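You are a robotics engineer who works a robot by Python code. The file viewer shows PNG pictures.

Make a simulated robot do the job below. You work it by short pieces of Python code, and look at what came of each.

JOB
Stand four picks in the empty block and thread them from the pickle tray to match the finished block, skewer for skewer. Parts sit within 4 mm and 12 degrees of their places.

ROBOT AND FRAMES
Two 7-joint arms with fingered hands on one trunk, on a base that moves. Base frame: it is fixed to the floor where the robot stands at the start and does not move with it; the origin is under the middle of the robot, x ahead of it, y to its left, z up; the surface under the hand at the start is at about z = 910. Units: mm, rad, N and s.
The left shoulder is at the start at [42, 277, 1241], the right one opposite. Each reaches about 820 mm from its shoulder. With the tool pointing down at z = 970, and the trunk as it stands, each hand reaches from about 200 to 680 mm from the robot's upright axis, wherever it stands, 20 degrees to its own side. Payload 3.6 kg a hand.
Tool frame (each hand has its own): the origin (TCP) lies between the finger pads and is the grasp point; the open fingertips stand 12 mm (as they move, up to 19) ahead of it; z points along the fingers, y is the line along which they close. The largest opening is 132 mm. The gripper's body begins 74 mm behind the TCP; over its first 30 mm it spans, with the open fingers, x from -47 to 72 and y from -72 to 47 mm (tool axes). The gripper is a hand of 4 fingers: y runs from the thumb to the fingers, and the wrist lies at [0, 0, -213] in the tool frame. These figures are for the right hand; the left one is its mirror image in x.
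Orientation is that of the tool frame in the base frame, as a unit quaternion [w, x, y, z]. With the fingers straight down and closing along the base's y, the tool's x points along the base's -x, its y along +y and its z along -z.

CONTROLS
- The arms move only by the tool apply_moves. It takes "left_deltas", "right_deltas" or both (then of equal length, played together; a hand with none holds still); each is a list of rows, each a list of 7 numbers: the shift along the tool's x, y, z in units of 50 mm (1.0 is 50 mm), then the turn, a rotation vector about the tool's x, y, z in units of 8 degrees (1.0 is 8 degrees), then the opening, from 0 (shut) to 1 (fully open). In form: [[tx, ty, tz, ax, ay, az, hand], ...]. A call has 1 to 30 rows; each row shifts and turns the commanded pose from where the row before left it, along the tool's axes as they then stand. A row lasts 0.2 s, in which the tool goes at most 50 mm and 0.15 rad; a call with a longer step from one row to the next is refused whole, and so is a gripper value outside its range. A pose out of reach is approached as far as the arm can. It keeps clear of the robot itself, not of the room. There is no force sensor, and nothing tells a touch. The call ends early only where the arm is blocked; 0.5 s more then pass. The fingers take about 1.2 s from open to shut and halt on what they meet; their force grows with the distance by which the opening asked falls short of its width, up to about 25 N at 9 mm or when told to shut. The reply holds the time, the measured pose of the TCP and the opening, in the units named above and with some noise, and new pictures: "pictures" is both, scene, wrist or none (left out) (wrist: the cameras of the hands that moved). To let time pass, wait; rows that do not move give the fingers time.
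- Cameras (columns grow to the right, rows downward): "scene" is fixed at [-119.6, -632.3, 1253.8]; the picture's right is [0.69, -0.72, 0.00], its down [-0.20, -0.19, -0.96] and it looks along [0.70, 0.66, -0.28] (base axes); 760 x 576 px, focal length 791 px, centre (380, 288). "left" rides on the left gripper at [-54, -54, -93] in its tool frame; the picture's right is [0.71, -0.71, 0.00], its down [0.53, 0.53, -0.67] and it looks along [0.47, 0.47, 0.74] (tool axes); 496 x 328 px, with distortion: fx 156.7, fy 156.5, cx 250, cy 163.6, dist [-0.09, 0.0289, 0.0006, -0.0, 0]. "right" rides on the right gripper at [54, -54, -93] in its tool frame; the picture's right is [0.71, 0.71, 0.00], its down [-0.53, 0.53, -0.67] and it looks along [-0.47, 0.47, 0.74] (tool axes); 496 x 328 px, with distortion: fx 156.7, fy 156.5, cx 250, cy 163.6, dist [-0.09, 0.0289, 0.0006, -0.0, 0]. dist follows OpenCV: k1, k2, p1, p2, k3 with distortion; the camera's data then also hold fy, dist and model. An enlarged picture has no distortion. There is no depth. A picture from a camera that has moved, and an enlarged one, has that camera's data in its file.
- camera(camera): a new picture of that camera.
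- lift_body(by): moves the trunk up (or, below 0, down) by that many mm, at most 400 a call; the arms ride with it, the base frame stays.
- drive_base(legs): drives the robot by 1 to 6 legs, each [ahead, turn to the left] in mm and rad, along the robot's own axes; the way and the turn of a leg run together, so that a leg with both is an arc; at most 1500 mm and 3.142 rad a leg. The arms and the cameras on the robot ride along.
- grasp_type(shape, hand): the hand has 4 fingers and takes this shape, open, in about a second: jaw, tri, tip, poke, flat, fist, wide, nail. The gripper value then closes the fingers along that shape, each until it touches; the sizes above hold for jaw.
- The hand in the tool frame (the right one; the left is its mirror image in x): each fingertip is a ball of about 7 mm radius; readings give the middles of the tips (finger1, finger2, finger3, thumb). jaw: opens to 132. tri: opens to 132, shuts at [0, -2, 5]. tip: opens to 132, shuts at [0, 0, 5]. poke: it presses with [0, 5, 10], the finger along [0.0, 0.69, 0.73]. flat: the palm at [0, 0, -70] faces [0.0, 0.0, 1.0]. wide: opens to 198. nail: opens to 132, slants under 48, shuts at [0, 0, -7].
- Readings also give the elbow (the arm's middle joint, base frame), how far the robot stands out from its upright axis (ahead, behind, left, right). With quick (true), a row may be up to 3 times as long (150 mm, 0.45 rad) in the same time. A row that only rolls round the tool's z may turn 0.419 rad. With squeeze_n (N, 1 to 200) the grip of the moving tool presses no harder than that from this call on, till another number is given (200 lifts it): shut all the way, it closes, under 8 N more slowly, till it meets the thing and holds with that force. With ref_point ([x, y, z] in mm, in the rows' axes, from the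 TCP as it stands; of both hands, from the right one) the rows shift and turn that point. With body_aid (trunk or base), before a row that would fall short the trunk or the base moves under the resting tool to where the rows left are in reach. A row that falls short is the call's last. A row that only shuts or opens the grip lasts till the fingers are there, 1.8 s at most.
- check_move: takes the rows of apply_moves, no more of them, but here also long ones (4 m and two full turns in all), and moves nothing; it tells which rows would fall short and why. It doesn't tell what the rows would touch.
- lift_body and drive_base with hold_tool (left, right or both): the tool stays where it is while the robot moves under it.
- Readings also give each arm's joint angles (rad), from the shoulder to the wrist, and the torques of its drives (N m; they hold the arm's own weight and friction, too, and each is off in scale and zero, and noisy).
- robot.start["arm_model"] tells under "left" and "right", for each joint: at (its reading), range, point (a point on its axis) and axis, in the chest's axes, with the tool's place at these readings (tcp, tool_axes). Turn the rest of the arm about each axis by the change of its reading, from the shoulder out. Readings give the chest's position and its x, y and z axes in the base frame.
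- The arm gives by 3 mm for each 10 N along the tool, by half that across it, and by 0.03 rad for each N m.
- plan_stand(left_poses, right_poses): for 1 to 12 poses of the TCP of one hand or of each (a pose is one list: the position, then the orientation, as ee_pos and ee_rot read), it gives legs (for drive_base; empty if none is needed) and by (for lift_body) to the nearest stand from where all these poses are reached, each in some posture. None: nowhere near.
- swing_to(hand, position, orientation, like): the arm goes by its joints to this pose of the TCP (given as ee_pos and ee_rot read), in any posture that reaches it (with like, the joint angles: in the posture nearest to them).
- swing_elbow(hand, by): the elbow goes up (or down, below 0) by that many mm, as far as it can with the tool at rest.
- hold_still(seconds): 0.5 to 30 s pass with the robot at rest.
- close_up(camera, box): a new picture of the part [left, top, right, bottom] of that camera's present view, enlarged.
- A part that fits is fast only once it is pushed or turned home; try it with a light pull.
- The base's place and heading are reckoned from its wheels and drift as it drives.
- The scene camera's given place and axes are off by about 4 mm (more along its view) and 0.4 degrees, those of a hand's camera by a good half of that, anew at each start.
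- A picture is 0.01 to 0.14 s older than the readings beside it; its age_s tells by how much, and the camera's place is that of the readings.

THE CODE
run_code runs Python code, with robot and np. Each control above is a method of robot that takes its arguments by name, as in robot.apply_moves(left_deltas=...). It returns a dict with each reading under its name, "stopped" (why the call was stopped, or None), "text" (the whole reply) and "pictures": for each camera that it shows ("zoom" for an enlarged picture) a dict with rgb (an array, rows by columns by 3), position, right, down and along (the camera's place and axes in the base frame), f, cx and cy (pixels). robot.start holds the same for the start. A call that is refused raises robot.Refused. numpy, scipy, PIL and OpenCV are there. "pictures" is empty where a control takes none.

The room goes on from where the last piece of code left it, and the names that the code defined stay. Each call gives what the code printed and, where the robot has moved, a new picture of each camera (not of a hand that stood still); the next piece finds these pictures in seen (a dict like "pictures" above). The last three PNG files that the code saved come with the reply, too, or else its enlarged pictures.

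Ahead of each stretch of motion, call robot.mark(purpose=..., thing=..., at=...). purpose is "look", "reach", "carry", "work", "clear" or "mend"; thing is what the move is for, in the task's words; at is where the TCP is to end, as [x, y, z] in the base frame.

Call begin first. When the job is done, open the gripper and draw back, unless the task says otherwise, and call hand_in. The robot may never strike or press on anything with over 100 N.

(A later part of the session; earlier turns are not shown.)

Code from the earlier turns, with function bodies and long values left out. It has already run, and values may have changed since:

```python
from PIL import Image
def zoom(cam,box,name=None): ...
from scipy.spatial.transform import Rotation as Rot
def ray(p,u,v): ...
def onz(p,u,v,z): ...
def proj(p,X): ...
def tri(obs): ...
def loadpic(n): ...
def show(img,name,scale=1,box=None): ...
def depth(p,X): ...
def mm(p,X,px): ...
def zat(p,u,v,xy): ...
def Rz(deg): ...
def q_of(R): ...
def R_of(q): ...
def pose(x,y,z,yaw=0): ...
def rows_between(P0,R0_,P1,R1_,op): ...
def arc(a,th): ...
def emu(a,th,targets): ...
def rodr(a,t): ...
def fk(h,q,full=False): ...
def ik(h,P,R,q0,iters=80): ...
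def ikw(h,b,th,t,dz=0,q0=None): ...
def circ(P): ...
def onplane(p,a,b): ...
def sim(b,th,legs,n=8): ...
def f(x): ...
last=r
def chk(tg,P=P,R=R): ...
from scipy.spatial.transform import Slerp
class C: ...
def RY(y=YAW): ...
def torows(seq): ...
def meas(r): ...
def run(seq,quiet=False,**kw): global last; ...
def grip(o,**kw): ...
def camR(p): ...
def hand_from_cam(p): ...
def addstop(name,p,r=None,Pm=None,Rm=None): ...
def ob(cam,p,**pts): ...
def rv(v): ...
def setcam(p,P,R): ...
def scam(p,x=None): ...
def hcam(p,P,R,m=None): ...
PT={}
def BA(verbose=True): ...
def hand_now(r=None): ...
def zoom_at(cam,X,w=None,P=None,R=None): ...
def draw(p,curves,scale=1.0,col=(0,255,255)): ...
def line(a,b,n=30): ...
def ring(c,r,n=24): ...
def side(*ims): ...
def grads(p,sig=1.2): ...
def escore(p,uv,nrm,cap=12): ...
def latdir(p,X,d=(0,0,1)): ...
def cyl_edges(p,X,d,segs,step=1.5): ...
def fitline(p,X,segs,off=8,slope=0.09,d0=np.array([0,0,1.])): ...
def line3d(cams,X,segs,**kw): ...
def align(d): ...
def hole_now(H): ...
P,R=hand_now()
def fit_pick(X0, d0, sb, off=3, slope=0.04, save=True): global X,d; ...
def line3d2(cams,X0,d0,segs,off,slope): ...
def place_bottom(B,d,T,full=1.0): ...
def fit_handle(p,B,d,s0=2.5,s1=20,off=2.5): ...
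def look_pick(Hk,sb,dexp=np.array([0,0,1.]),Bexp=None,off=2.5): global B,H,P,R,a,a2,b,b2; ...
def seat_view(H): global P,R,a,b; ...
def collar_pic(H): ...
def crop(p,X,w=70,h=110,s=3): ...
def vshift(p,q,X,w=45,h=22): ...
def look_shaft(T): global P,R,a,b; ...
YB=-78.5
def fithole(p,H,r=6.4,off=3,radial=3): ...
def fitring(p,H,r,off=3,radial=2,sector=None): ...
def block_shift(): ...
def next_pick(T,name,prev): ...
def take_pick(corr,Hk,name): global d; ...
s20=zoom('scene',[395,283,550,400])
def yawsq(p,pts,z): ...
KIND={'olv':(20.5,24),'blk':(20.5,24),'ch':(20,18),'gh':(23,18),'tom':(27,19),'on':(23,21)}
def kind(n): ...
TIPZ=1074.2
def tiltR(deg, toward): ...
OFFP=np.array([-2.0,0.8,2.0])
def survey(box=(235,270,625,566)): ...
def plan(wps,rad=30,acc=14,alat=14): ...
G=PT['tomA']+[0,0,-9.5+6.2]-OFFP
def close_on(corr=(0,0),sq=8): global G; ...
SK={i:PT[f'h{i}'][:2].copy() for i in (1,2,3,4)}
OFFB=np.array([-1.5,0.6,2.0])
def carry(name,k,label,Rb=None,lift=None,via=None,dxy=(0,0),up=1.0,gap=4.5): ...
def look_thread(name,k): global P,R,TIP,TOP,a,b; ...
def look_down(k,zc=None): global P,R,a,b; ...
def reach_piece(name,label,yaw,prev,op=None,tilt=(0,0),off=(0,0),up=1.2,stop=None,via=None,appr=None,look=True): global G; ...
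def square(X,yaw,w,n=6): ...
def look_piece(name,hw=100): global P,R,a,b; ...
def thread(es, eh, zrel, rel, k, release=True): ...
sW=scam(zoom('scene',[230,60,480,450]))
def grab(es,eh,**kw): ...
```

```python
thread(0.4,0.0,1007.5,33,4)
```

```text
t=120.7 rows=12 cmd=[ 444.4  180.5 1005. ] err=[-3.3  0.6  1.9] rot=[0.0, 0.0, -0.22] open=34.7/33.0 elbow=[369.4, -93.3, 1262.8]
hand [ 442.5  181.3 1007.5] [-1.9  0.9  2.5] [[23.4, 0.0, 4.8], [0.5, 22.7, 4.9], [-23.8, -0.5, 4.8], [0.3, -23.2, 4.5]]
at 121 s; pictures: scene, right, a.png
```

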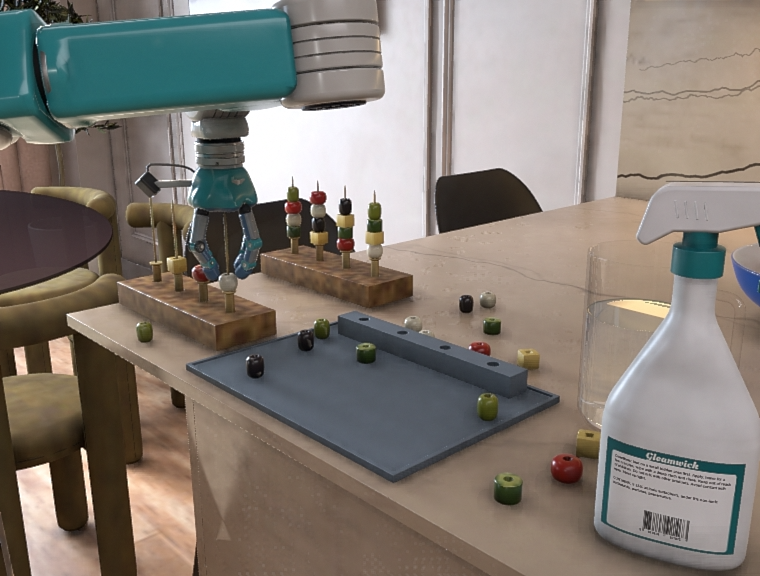

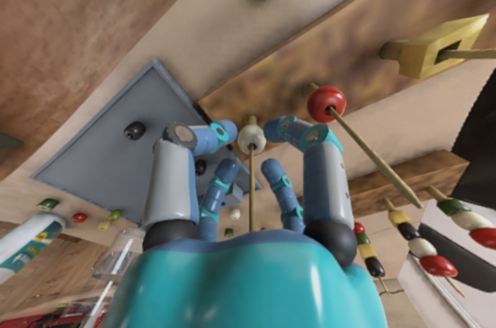

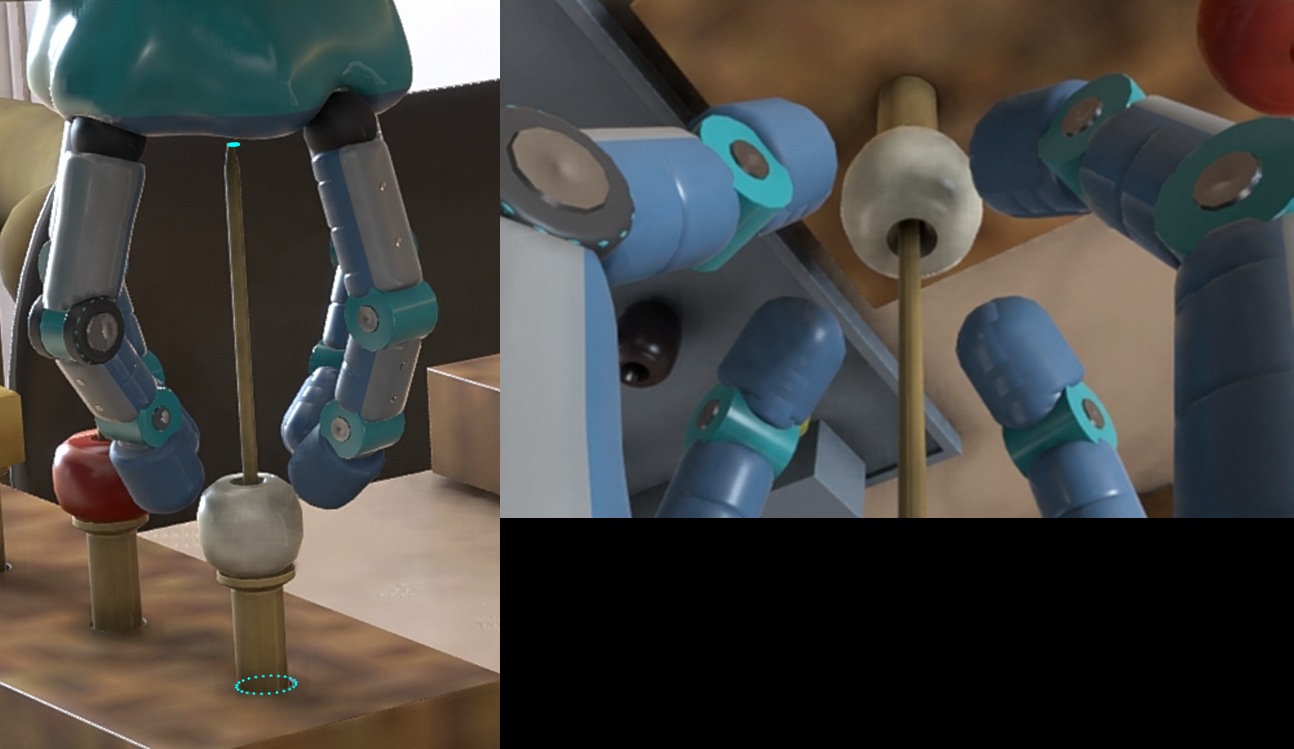

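```python
reach_piece('ghA','gherkin for the first skewer',-48.3,'onion on the fourth skewer',op=36,up=2.2,off=(-4.2,0.2),stop=25)
```

```text
t=124.3 rows=15 cmd=[495.2 -10.5 954.3] err=[-3.5  1.1  2.1] rot=[-0.16, 0.2, 0.04] open=36.1/36.0 elbow=[281.1, -172.1, 1285.9]
hand [493.1  -9.5 957.2] [-2.1  0.9  3. ] [[23.5, -0.1, 5.1], [1.2, 23.9, 5.0], [-24.3, 0.3, 5.3], [-0.6, -24.2, 4.6]]
px/mm scene 5.1 hand 8.6 n_s [0.71, -0.71] n_h [0.06, 1.0] cross-ring [-4.3  0.3  0. ]
at 124 s; pictures: scene, right, a.png
```

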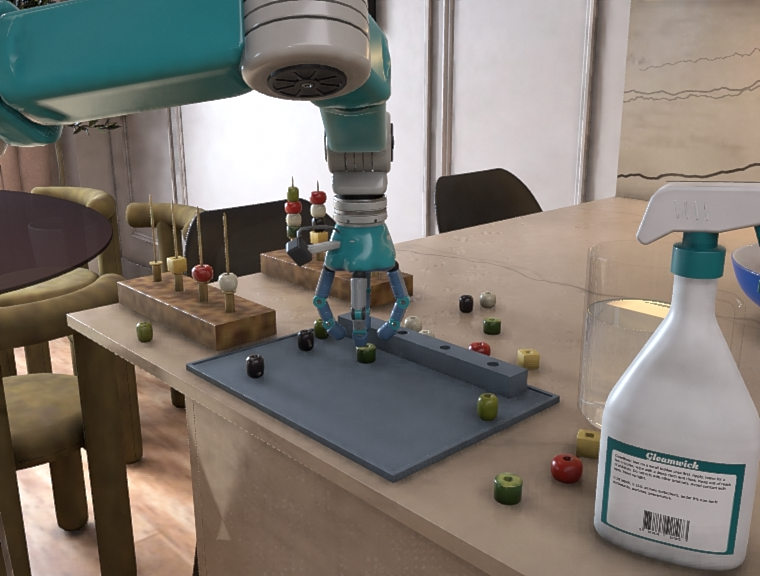

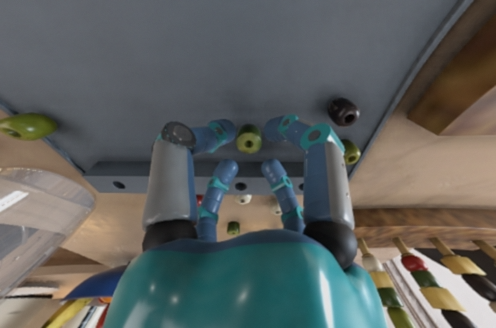

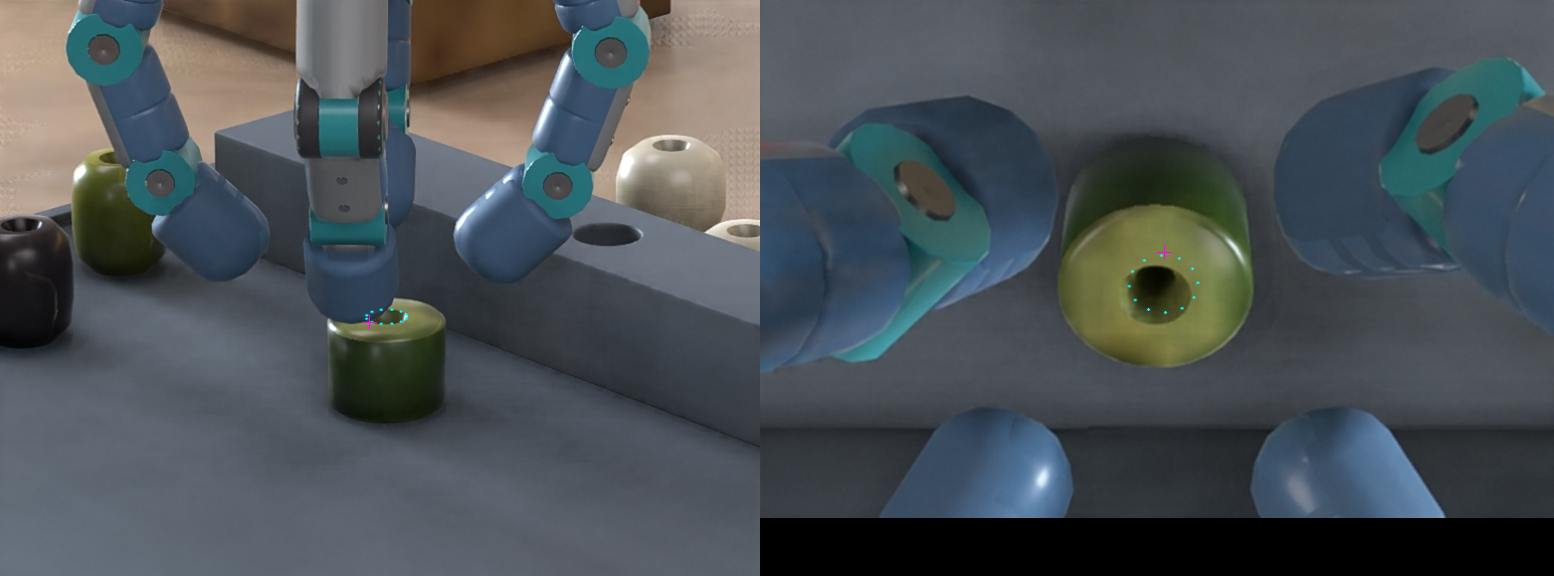

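```python
close_on((1.3,-1.0))
look_piece('ghA');Image.open('a.png').save('b.png')
carry('ghA',1,'gherkin, onto the first pick',up=2.0,dxy=(-1.0,0),lift=(-4,0,45))
look_thread('ghA',1)
```

```text
t=126.8 rows=4 cmd=[496.5 -11.5 929.3] err=[-2.7  0.5  1.2] rot=[-0.16, 0.2, 0.04] open=21.4/0.0 elbow=[285.4, -169.3, 1271.6]
[[14.2, 0.2, 5.3], [0.1, 15.5, 4.7], [-16.3, 0.1, 4.7], [0.0, -15.9, 4.0]] 21.4
hand [495.6 -12.  931.1] [-0.9 -0.6  1.9] [[14.2, 0.2, 5.3], [0.1, 15.5, 4.7], [-16.3, 0.1, 4.7], [0.0, -15.9, 4.0]]
px/mm scene 5.1 hand 10.2 n_s [0.71, -0.71] n_h [0.03, 1.0] cross-ring [-1.8 -2.2  0. ]
t=130.5 rows=16 cmd=[ 456.1  379.1 1092.7] err=[-1.9  1.5  3.3] rot=[0.25, -0.06, -0.05] open=21.2/0.0 elbow=[437.7, 91.3, 1297.4]
hand [ 455.4  380.7 1096.1] [-0.7  1.6  3.4] [[14.2, 0.2, 5.3], [0.1, 15.5, 4.7], [-14.6, 0.1, 5.8], [0.0, -15.9, 4.0]]
tip [ 456.   378.6 1074.2] lean [-0.6, -0.5] [np.float64(0.55), np.float64(0.53)] tip-hand [  0.6  -2.1 -21.9]
px/mm scene 12.8 hand 12.4 n_s [0.87, -0.49] n_h [0.56, 0.83]
at 130 s; pictures: scene, right, b.png, a.png
```

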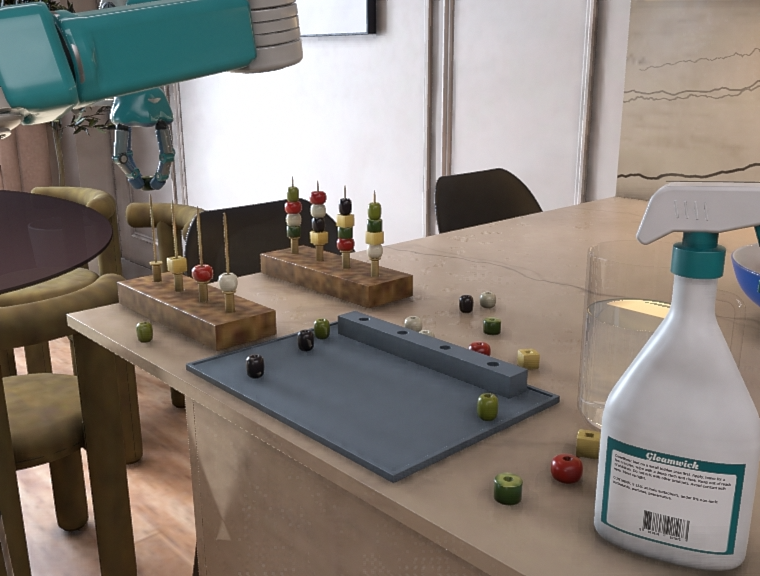

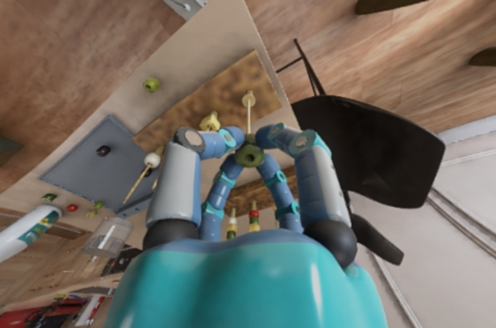

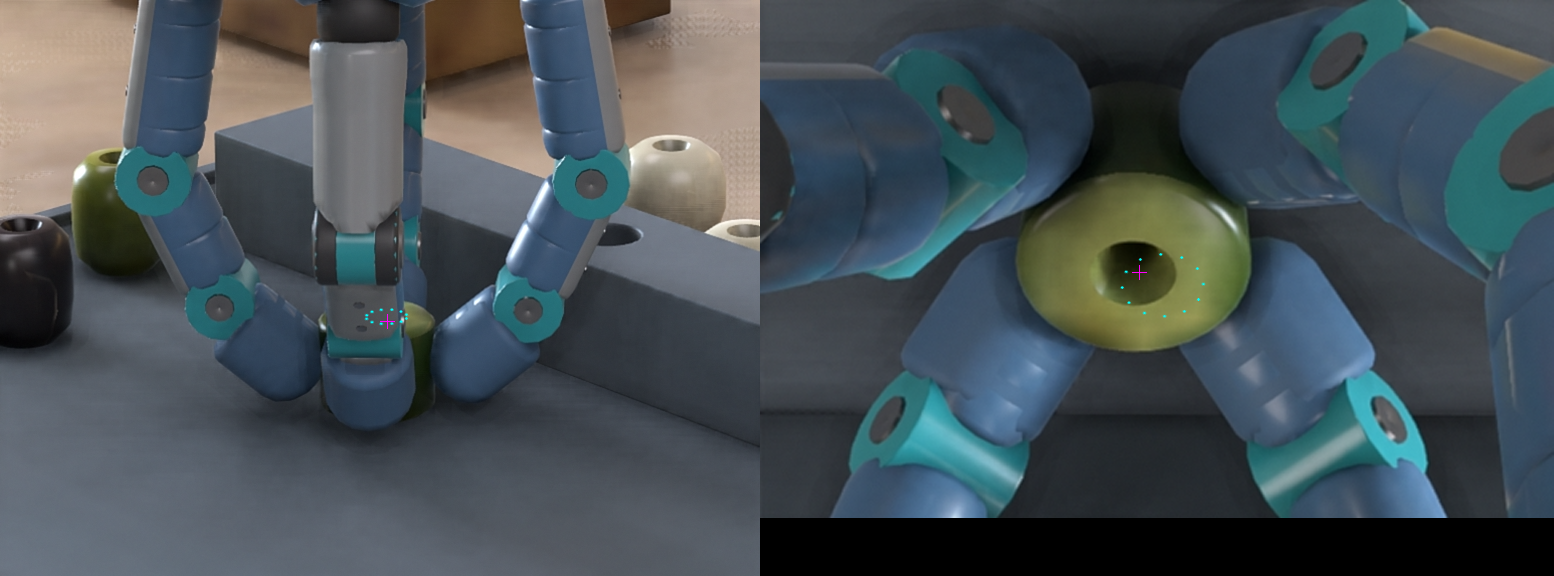

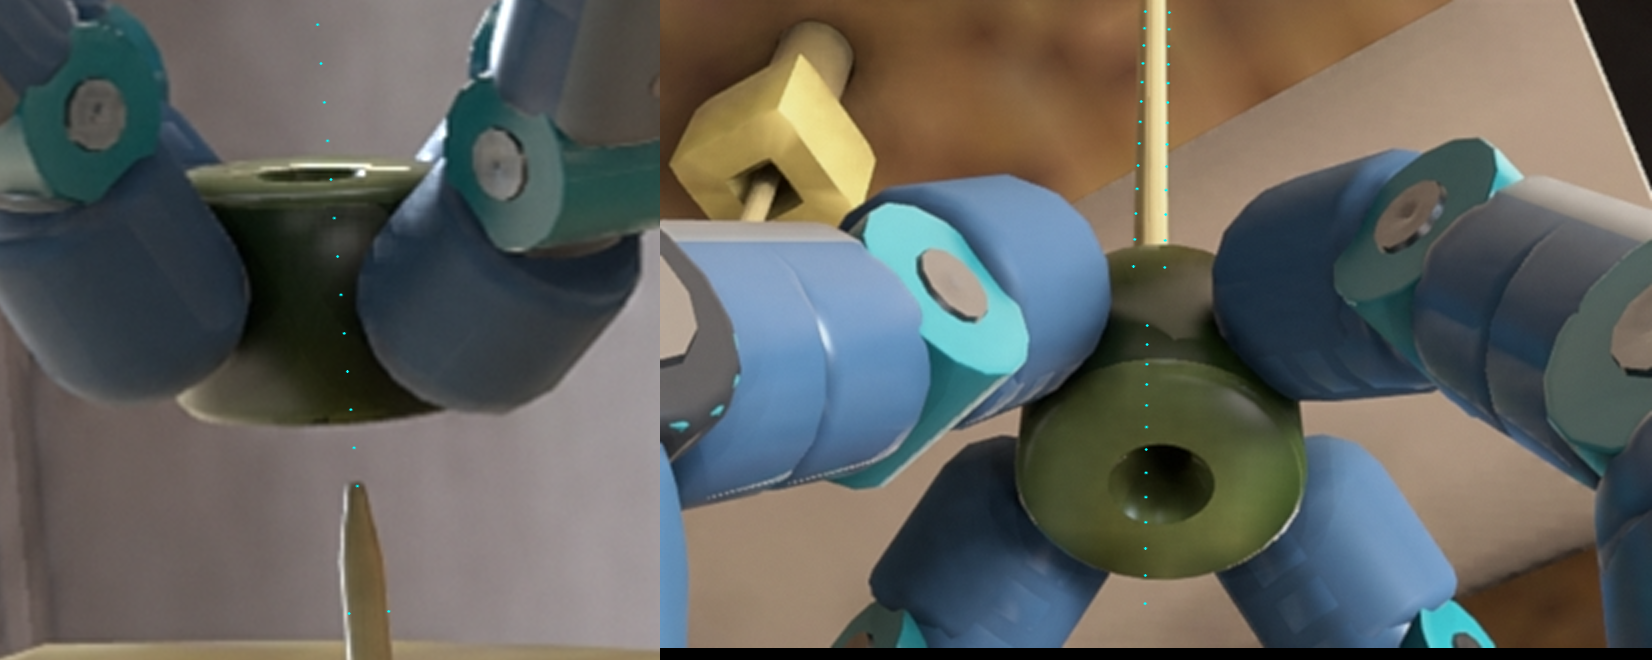

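```python
thread(-1.8,1.2,1007.5,33,1)
```

```text
t=134.0 rows=12 cmd=[ 457.  377. 1005.] err=[-1.4 -0.1  2.3] rot=[0.25, -0.06, 0.11] open=32.7/33.0 elbow=[443.2, 87.9, 1248.3]
hand [ 456.4  377.8 1007.7] [-0.6  0.8  2.7] [[22.7, -0.2, 4.9], [-0.1, 23.3, 5.3], [-22.9, 0.5, 5.1], [0.0, -23.2, 5.0]]
at 134 s; pictures: scene, right, a.png
```

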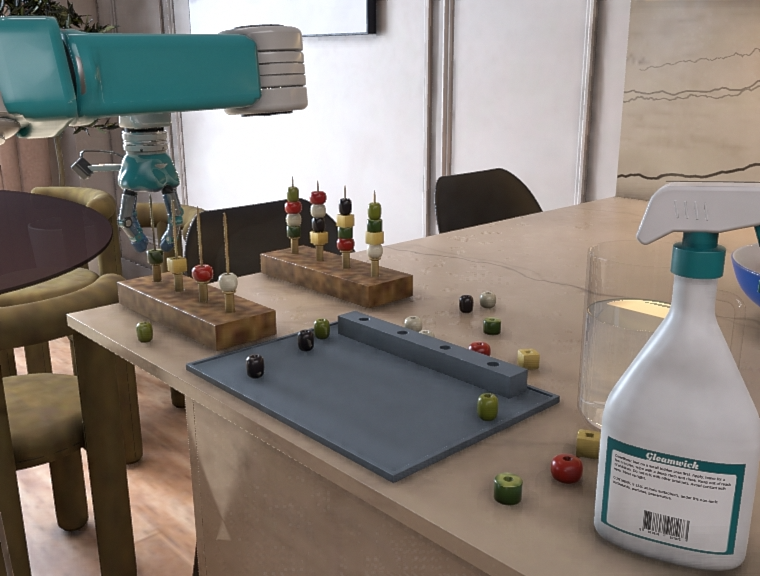

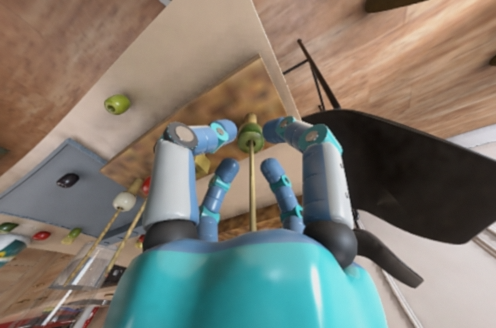

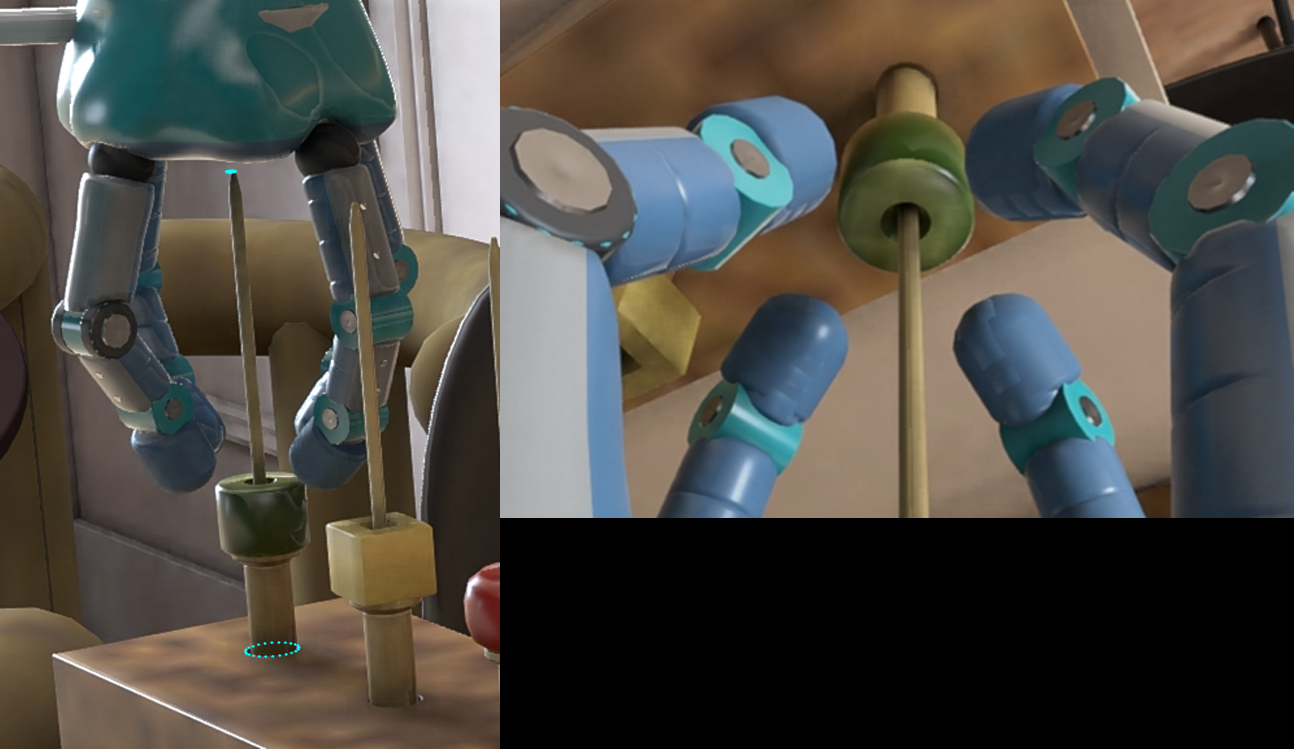

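```python
reach_piece('blkB','black olive for the second skewer',-33,'gherkin on the first skewer',op=35,up=1.0)
```

```text
t=138.0 rows=18 cmd=[475.7  69.7 957.6] err=[-1.8 -0.9  2.4] rot=[0.07, 0.22, -0.13] open=33.7/35.0 elbow=[311.4, -153.4, 1268.5]
hand [474.9  70.2 960. ] [-0.8  0.5  2.4] [[24.0, 0.0, 5.2], [0.3, 23.9, 5.0], [-23.7, -0.4, 5.4], [0.0, -23.2, 5.0]]
px/mm scene 4.9 hand 8.9 n_s [0.76, -0.65] n_h [-0.21, 0.98] cross-ring [ 1.2 -0.3  0. ]
at 138 s; pictures: scene, right, a.png
```

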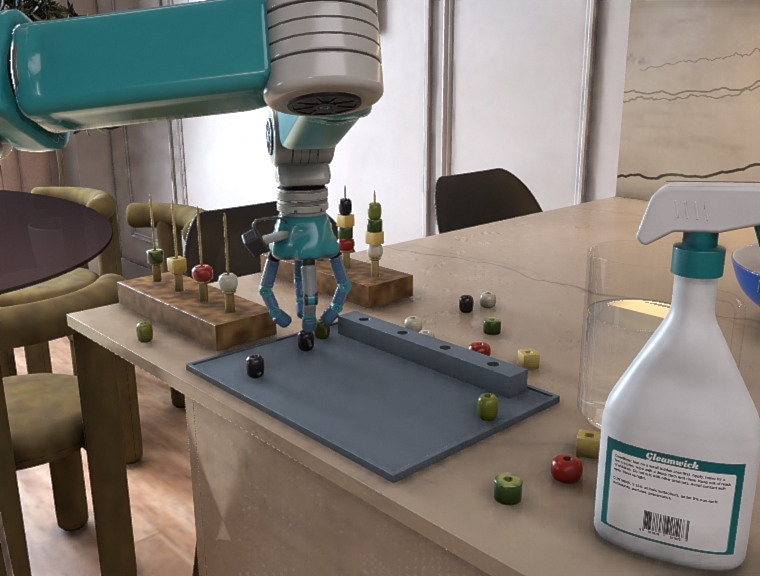

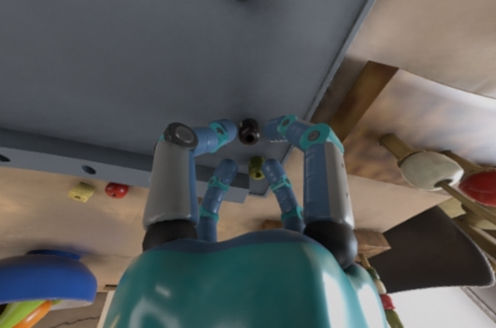

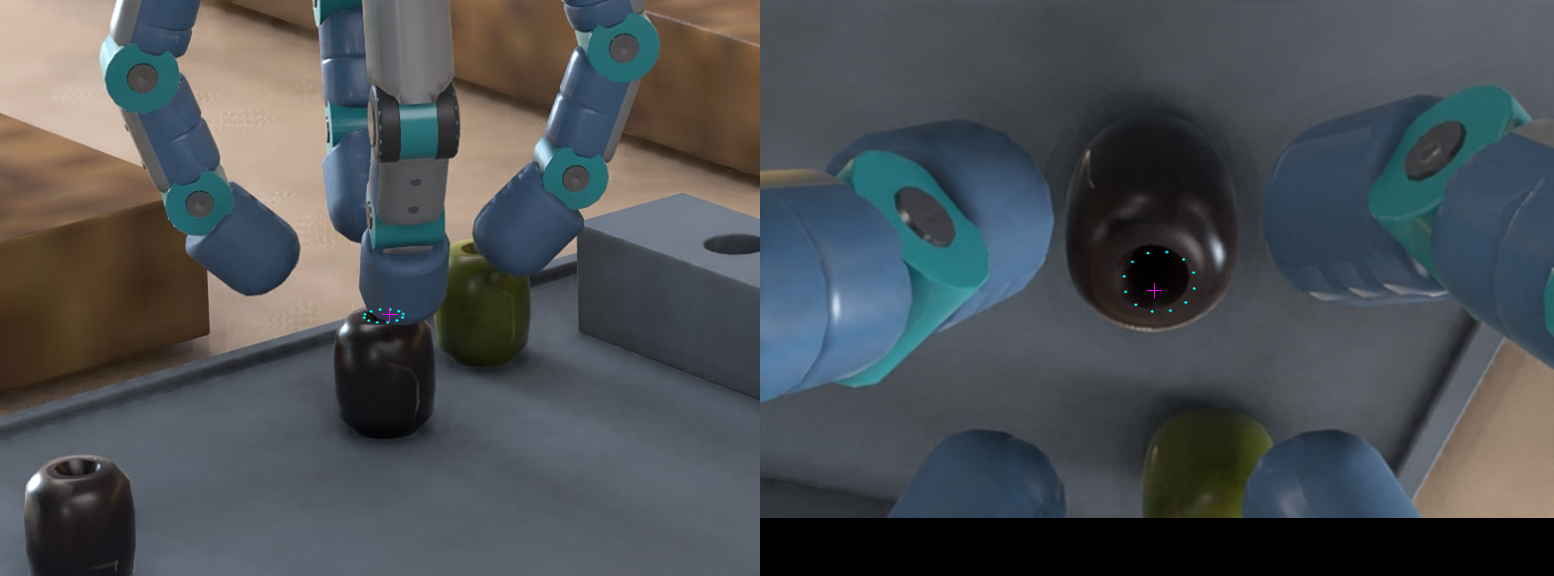

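```python
def hand_spheres(op,held=False):
    o=max(op,21) if op<1 else op;t=7+o/2;S=[]
    for dx,dy in ((1,0),(0,1),(-1,0),(0,-1)):
        ch=[(t+1,4.5,8.5),(t+7,0,9),(t+13,-3.5,8.5),(t*0.85+21,-16,8),(t*0.7+29.5,-29,9),(t*0.35+31,-50,9),(33,-70,10),(34,-82,13),(28,-100,13)]
        S+=[(r*dx,r*dy,z,rr) for r,z,rr in ch]
    S+=[(0,0,-105,33),(0,0,-140,31),(0,0,-168,38),(0,0,-213,48),(62,-62,-100,21),(42,-42,-100,10),(30,-30,-118,12),(50,-50,-120,8)]
    if op<1: S.append((0,0,6,13.5))
    return np.array(S,float)
def d_cyl(X,c,r,zt):
    a=np.hypot(X[:,0]-c[0],X[:,1]-c[1])-r;b=X[:,2]-zt
    return np.hypot(np.maximum(a,0),np.maximum(b,0))+np.minimum(np.maximum(a,b),0)
def d_box(X,c,yaw,hx,hy,z0,z1):
    L=(X-[c[0],c[1],(z0+z1)/2])@Rz(yaw);q=np.abs(L)-[hx,hy,(z1-z0)/2]
    return np.linalg.norm(np.maximum(q,0),axis=1)+np.minimum(q.max(1),0)
BC=np.array([396,-423.]);JC=np.array([574,-310.])
OBS={'jug':lambda X:d_cyl(X,JC,55,1081),'bottle':lambda X:d_box(X,BC,-73,30,5,900,1000)-26,'shoulder':lambda X:d_box(X,BC,-73,15,0,900,1035)-24,'neck':lambda X:d_cyl(X,BC,20,1140),
 'head':lambda X:d_box(X,BC+np.array([0.29,-0.956])*8,-73,52,13,1131,1179),'rack':lambda X:d_box(X,(545.6,-57),-3.3,15.2,139,900,940),
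 'finished':lambda X:d_box(X,(700,266),-3.4,14,114,900,1075),'fblock':lambda X:d_box(X,(699,266),-3.4,44.5,135,900,946),'block':lambda X:d_box(X,(450,281),-3.4,44.5,135,900,946)}
for k in SK: OBS[f'S{k}']=(lambda c:(lambda X:d_cyl(X,c,2,TIPZ)))(SK[k])
LEFT={n for n in PT if n[:-1] in KIND}-{'tomA','chA','onA','ghA'}
PT['blkC']=onz(scam(s20),351,64,934.1);PT['onD']=onz(scam(s20),456,51,931.1);LEFT|={'blkC','onD'}
def clearance(seq,skip=()):
    out={};Pp,Rp,op=C.P,C.R,C.op
    ob=dict(OBS);ob.update({n:(lambda n:(lambda X:d_cyl(X,PT[n],kind(n)[0]/2*(1.3 if n[:2]=='ch' else 1),PT[n][2])))(n) for n in LEFT})
    for P1,R1_,o in seq:
        S=hand_spheres(o)
        for u in (0.33,0.67,1):
            X=Pp+(P1-Pp)*u+OFFP+S[:,:3]@(R1_ if u>.5 else Rp).T
            for n,f in ob.items():
                if n in skip: continue
                dd=f(X)-S[:,3]
                if n[0]=='S' and np.hypot(*(Pp+(P1-Pp)*u+OFFP-[*SK[int(n[1])],0])[:2])<6 and X[0,2]<1110: continue
                if dd.min()<out.get(n,(1e9,))[0]: out[n]=(round(float(dd.min()),1),int(dd.argmin()))
        Pp,Rp=P1,R1_
    return {n:v for n,v in sorted(out.items(),key=lambda kv:kv[1]) if v[0]<20}
C.skip=()
def go(*wps,rad=30,lim=2,**kw):
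    seq=plan(wps,rad);c=clearance(seq,C.skip);print('clear',c)
    if c and min(v[0] for v in c.values())<lim: raise RuntimeError('too close')
    return run(seq,**kw)
def carry(name,k,label,Rb=None,lift=None,via=None,dxy=(0,0),up=1.0,gap=4.5):
    LEFT.discard(name)
    w,h=kind(name);Rb=RY(YB) if Rb is None else Rb
    hov=np.array([SK[k][0]+dxy[0],SK[k][1]+dxy[1],TIPZ+gap+h/2+5+up])-OFFB
    robot.mark(purpose='carry',thing=label,at=[round(hov[0]),round(hov[1]),1010])
    p0=C.P+(np.array([0,0,45.]) if lift is None else np.array(lift,float))
    wps=[(p0,None,0,22)]+(via or []);q=wps[-1][0]
    hi=hov+[0,0,11];f=np.clip((105-q[1])/(hi[1]-q[1]),0.05,0.85)
    mid=q+(hi-q)*f;mid[2]=hi[2]
    R0_=next((w_[1] for w_ in wps[::-1] if w_[1] is not None),C.R)
    wps+=[(mid,Slerp([0,1],Rot.from_matrix(np.array([R0_,Rb])))(f).as_matrix(),0,46),(hi,Rb,0,42),(hov,None,0,8)]
    return go(*wps,rad=[20]+[30]*len(via or [])+[40,5])
print(clearance(plan([(G+[-1.3,-0.4,0],None,None,10)]),('blkB',)))
close_on((-1.3,-0.4))
carry('blkB',2,'black olive, onto the second pick',up=1.0)
look_thread('blkB',2)
```

```text
{'olvA': (7.3, 11)}
t=140.4 rows=5 cmd=[474.4  69.3 930.6] err=[-1.8  0.6  3.1] rot=[0.18, 0.19, -0.13] open=12.6/0.0 elbow=[315.9, -149.0, 1253.7]
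[[13.2, -0.4, 5.1], [0.0, 16.0, 4.7], [-15.0, 0.4, 5.9], [-0.2, -11.0, 6.5]] 12.6
clear {'olvA': (8.3, 11), 'S2': (14.6, 44), 'S3': (15.0, 44), 'S4': (19.0, 44)}
t=144.0 rows=16 cmd=[ 453.7  313.4 1094.7] err=[-2.   1.5  3.8] rot=[0.16, 0.02, 0.11] open=12.7/0.0 elbow=[422.8, 27.0, 1294.7]
hand [ 453.7  313.6 1098.2] [0.  0.3 3.5] [[13.2, -0.4, 5.1], [0.0, 16.0, 4.7], [-13.5, 0.4, 5.6], [-0.1, -10.5, 4.9]]
tip [ 451.1  313.3 1074.2] lean [-0.6, -0.5] [np.float64(0.52), np.float64(0.45)] tip-hand [ -2.6  -0.3 -24. ]
px/mm scene 13.3 hand 12.4 n_s [0.86, -0.52] n_h [0.56, 0.83]
at 144 s; pictures: scene, right, a.png
```

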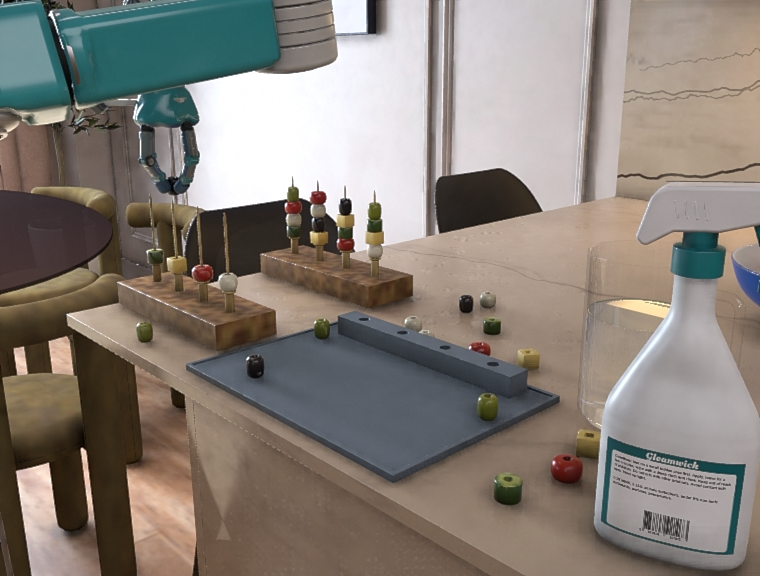

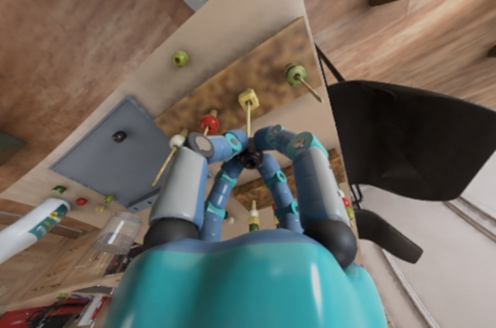

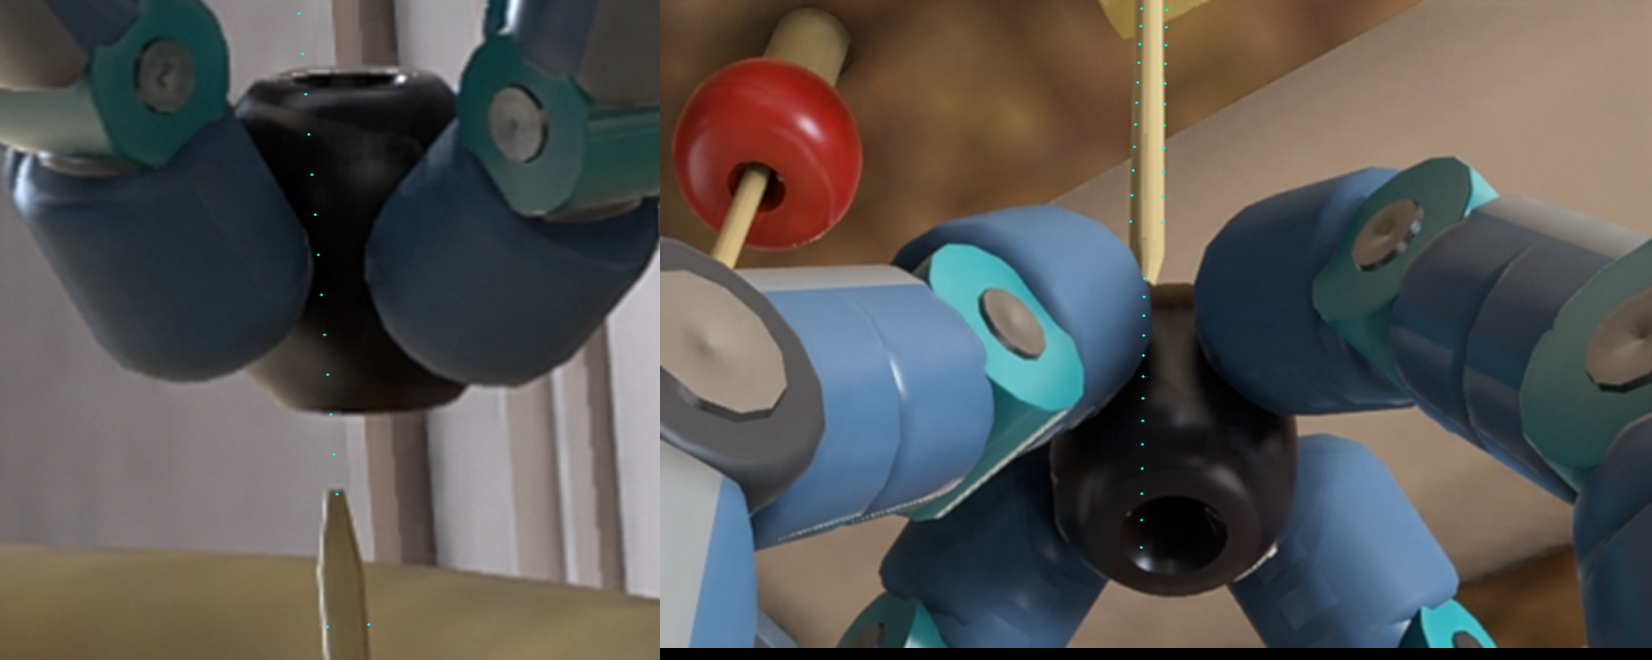

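```python
thread(2.8,2.5,1010.3,31,2)
```

```text
t=147.2 rows=11 cmd=[ 450.   312.8 1007.8] err=[-2.9  0.5  3.4] rot=[0.23, 0.1, 0.11] open=31.3/31.0 elbow=[430.7, 22.2, 1250.3]
hand [ 448.1  313.3 1010.8] [-2.   0.5  3. ] [[21.6, 0.0, 5.6], [-0.1, 22.9, 6.1], [-22.0, 0.2, 4.5], [0.0, -22.0, 5.1]]
at 147 s; pictures: scene, right, a.png
```

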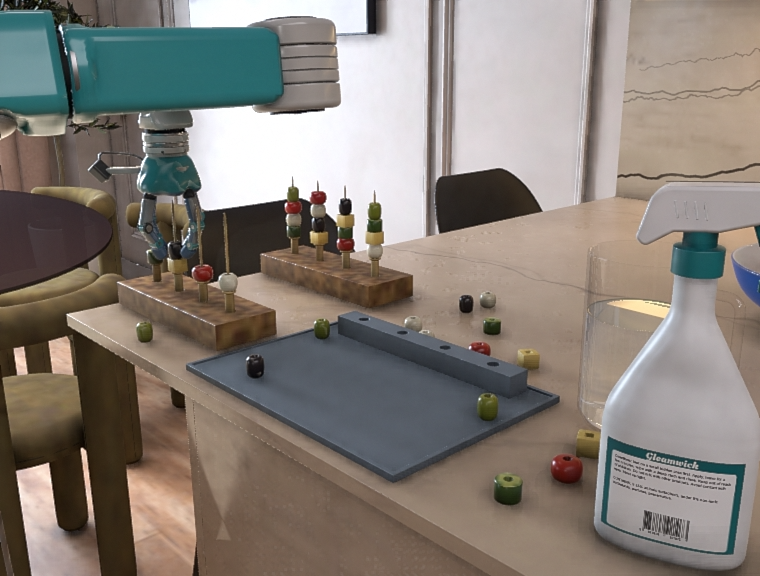

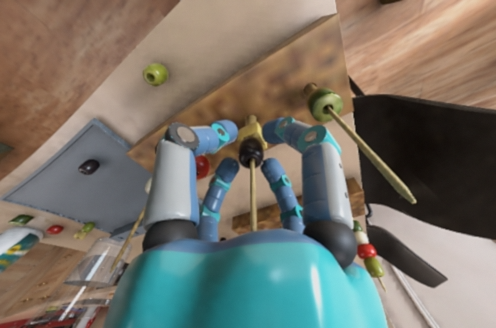

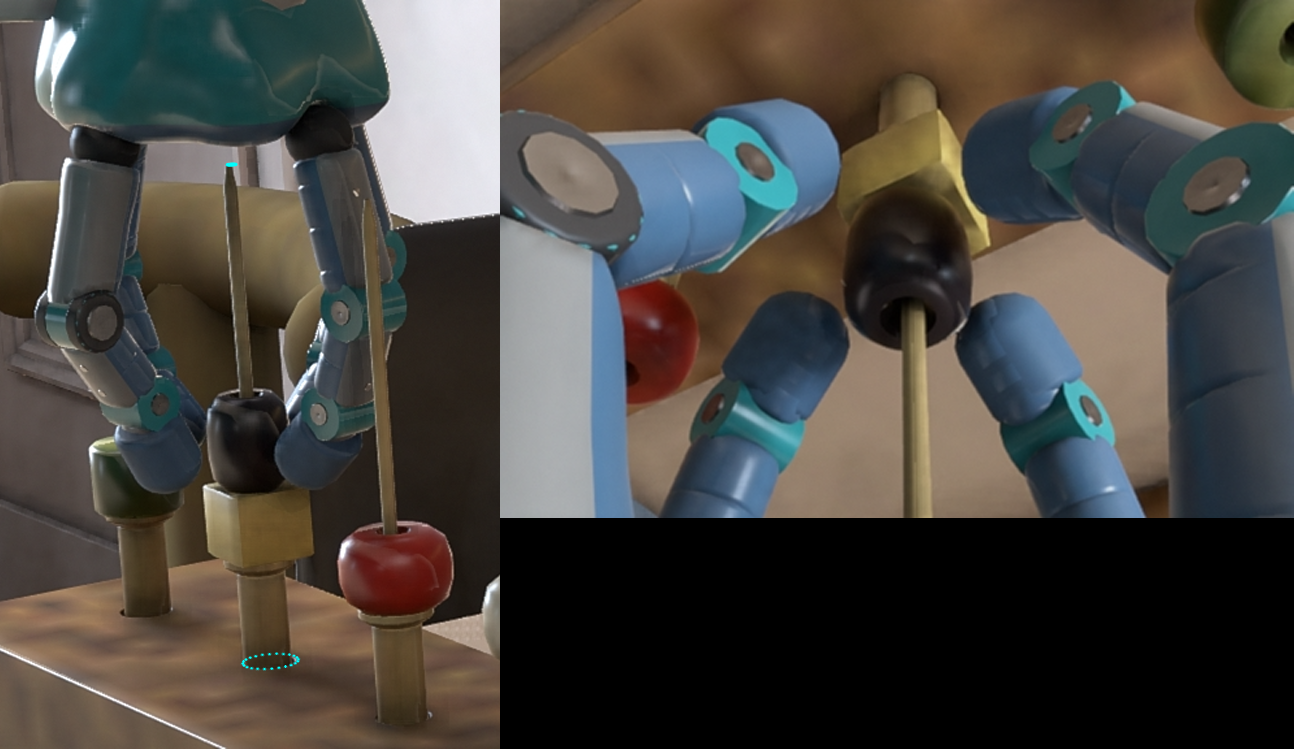

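```python
reach_piece('onB','onion for the first skewer',-68,'black olive on the second skewer',op=36,up=1.0,stop=29)
print(clearance(plan([(G,None,None,10)]),('onB',)))
```

```text
clear {'S3': (12.3, 22), 'onB': (16.2, 0), 'S1': (16.3, 4), 'rack': (18.1, 29)}
t=151.2 rows=18 cmd=[620.5  22.7 953.6] err=[-2.7  1.4  3. ] rot=[-0.03, 0.16, -0.08] open=35.6/36.0 elbow=[364.5, -102.9, 1232.6]
hand [618.6  24.  956.9] [-1.9  1.4  3.3] [[23.8, -0.4, 4.6], [-0.2, 23.8, 6.1], [-24.8, 0.1, 6.2], [-0.3, -24.0, 4.8]]
px/mm scene 4.6 hand 8.7 n_s [0.66, -0.75] n_h [0.4, 0.92] cross-ring [0.1 0.6 0. ]
{'rack': (7.0, 30), 'onC': (14.1, 29)}
at 151 s; pictures: scene, right, a.png
```

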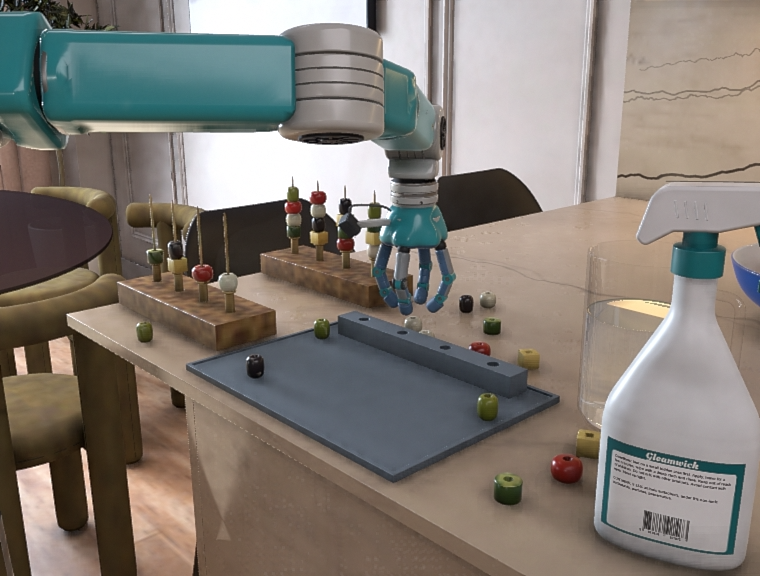

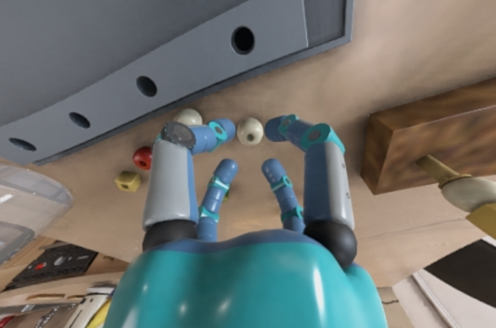

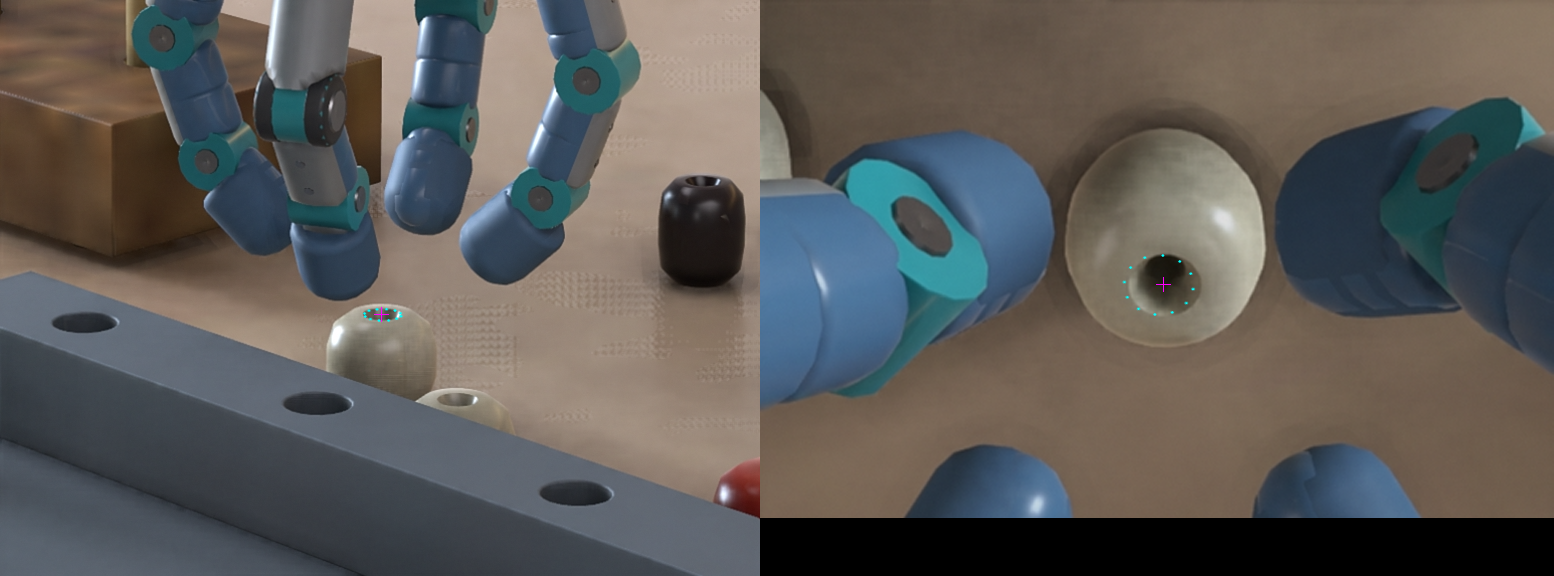

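```python
G=G+[0,0,-0.6]
close_on((0.2,0.1))
OFFB=np.array([-0.9,1.2,2.8])
carry('onB',1,'onion, onto the first pick',up=1.0,dxy=(0.3,-0.3))
look_thread('onB',1)
```

```text
t=153.9 rows=5 cmd=[620.7  22.8 924. ] err=[-3.8  0.8  1.7] rot=[-0.03, 0.16, -0.08] open=21.6/0.0 elbow=[367.5, -99.6, 1218.6]
[[15.5, -0.3, 5.5], [-0.1, 14.3, 4.7], [-15.7, 0.2, 4.2], [0.5, -17.5, 4.9]] 21.6
clear {'S1': (12.1, 44), 'rack': (13.3, 30), 'onC': (16.9, 29), 'S2': (19.9, 27)}
t=157.6 rows=17 cmd=[ 456.8  378.2 1092.4] err=[-3.4  1.3  2.6] rot=[0.06, 0.25, 0.11] open=21.4/0.0 elbow=[436.7, 90.1, 1289.9]
hand [ 455.3  379.2 1095.6] [-1.5  1.1  3.2] [[17.1, -0.2, 4.8], [-0.1, 14.3, 4.7], [-15.7, 0.2, 4.2], [0.5, -17.5, 4.9]]
tip [ 456.1  379.1 1074.2] lean [-0.3, 0.0] [np.float64(0.55), np.float64(0.53)] tip-hand [  0.8  -0.1 -21.4]
px/mm scene 12.8 hand 12.5 n_s [0.87, -0.49] n_h [0.55, 0.84]
at 158 s; pictures: scene, right, a.png
```

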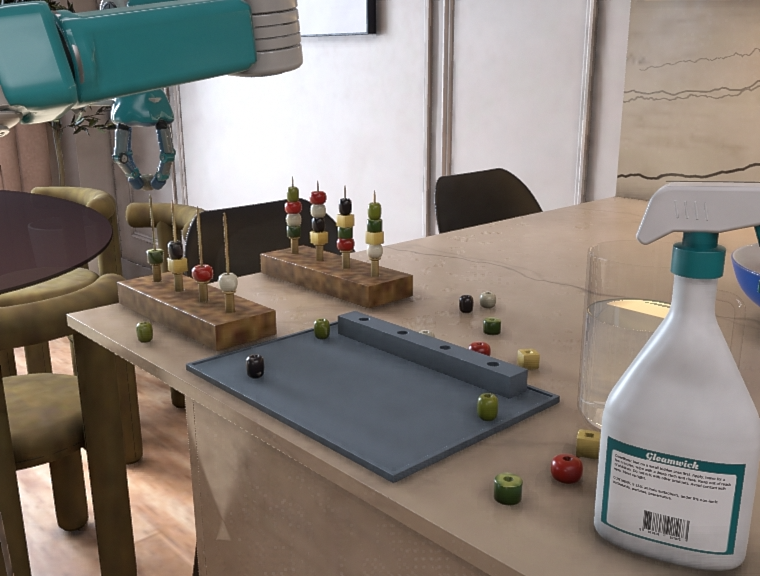

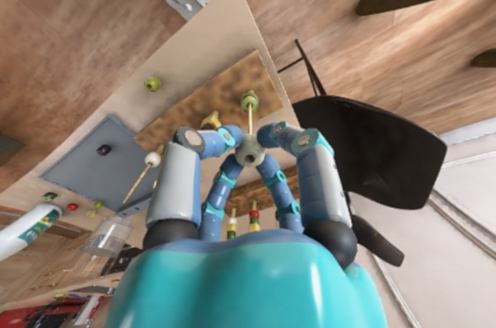

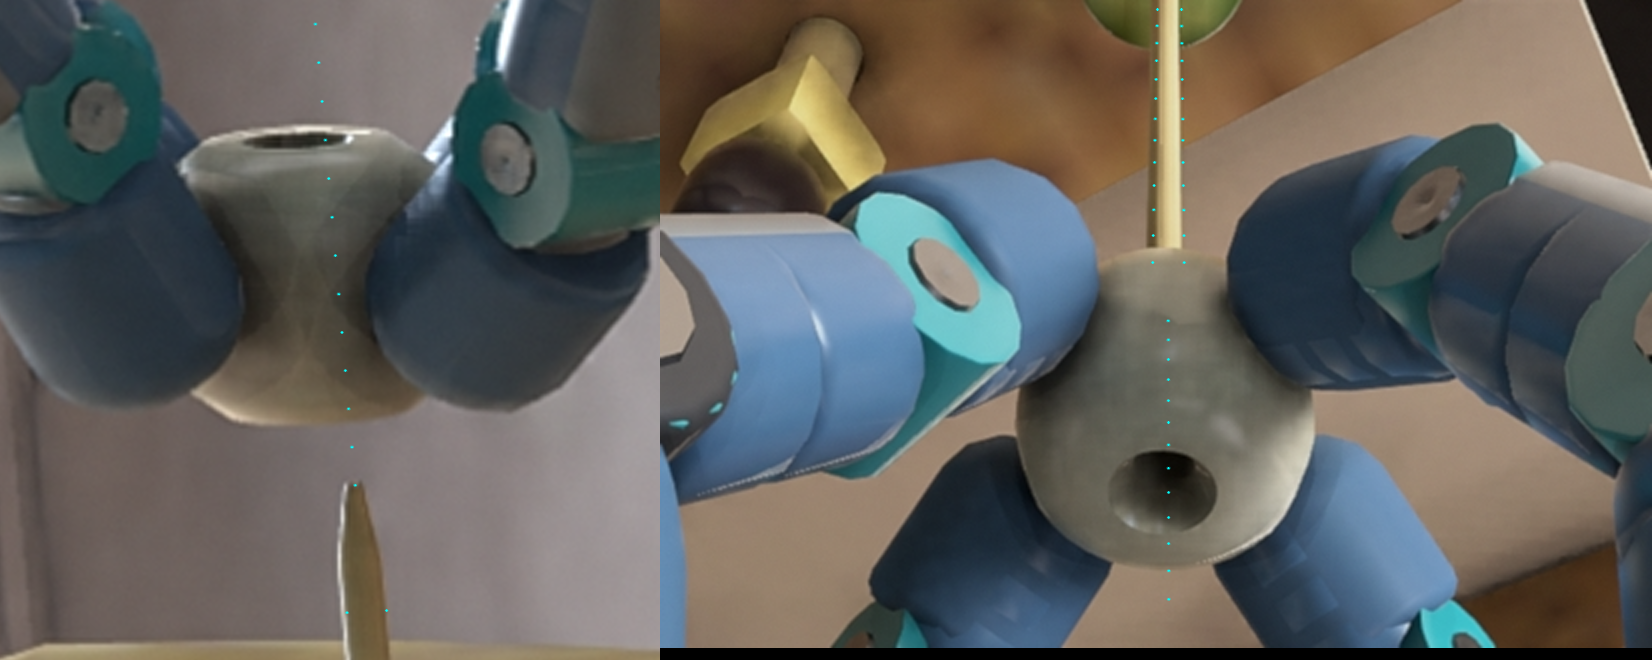

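```python
thread(-2.1,-0.1,1008.5,33,1)
```

```text
t=160.7 rows=11 cmd=[ 458.6  377.1 1006. ] err=[-1.8 -0.1  3.1] rot=[0.06, 0.25, -0.22] open=33.4/33.0 elbow=[437.8, 87.0, 1246.1]
hand [ 457.3  377.7 1009.7] [-1.4  0.6  3.7] [[22.2, -0.2, 5.1], [-0.6, 22.2, 5.2], [-21.7, 0.6, 4.4], [-0.4, -22.1, 5.2]]
at 161 s; pictures: scene, right, a.png
```

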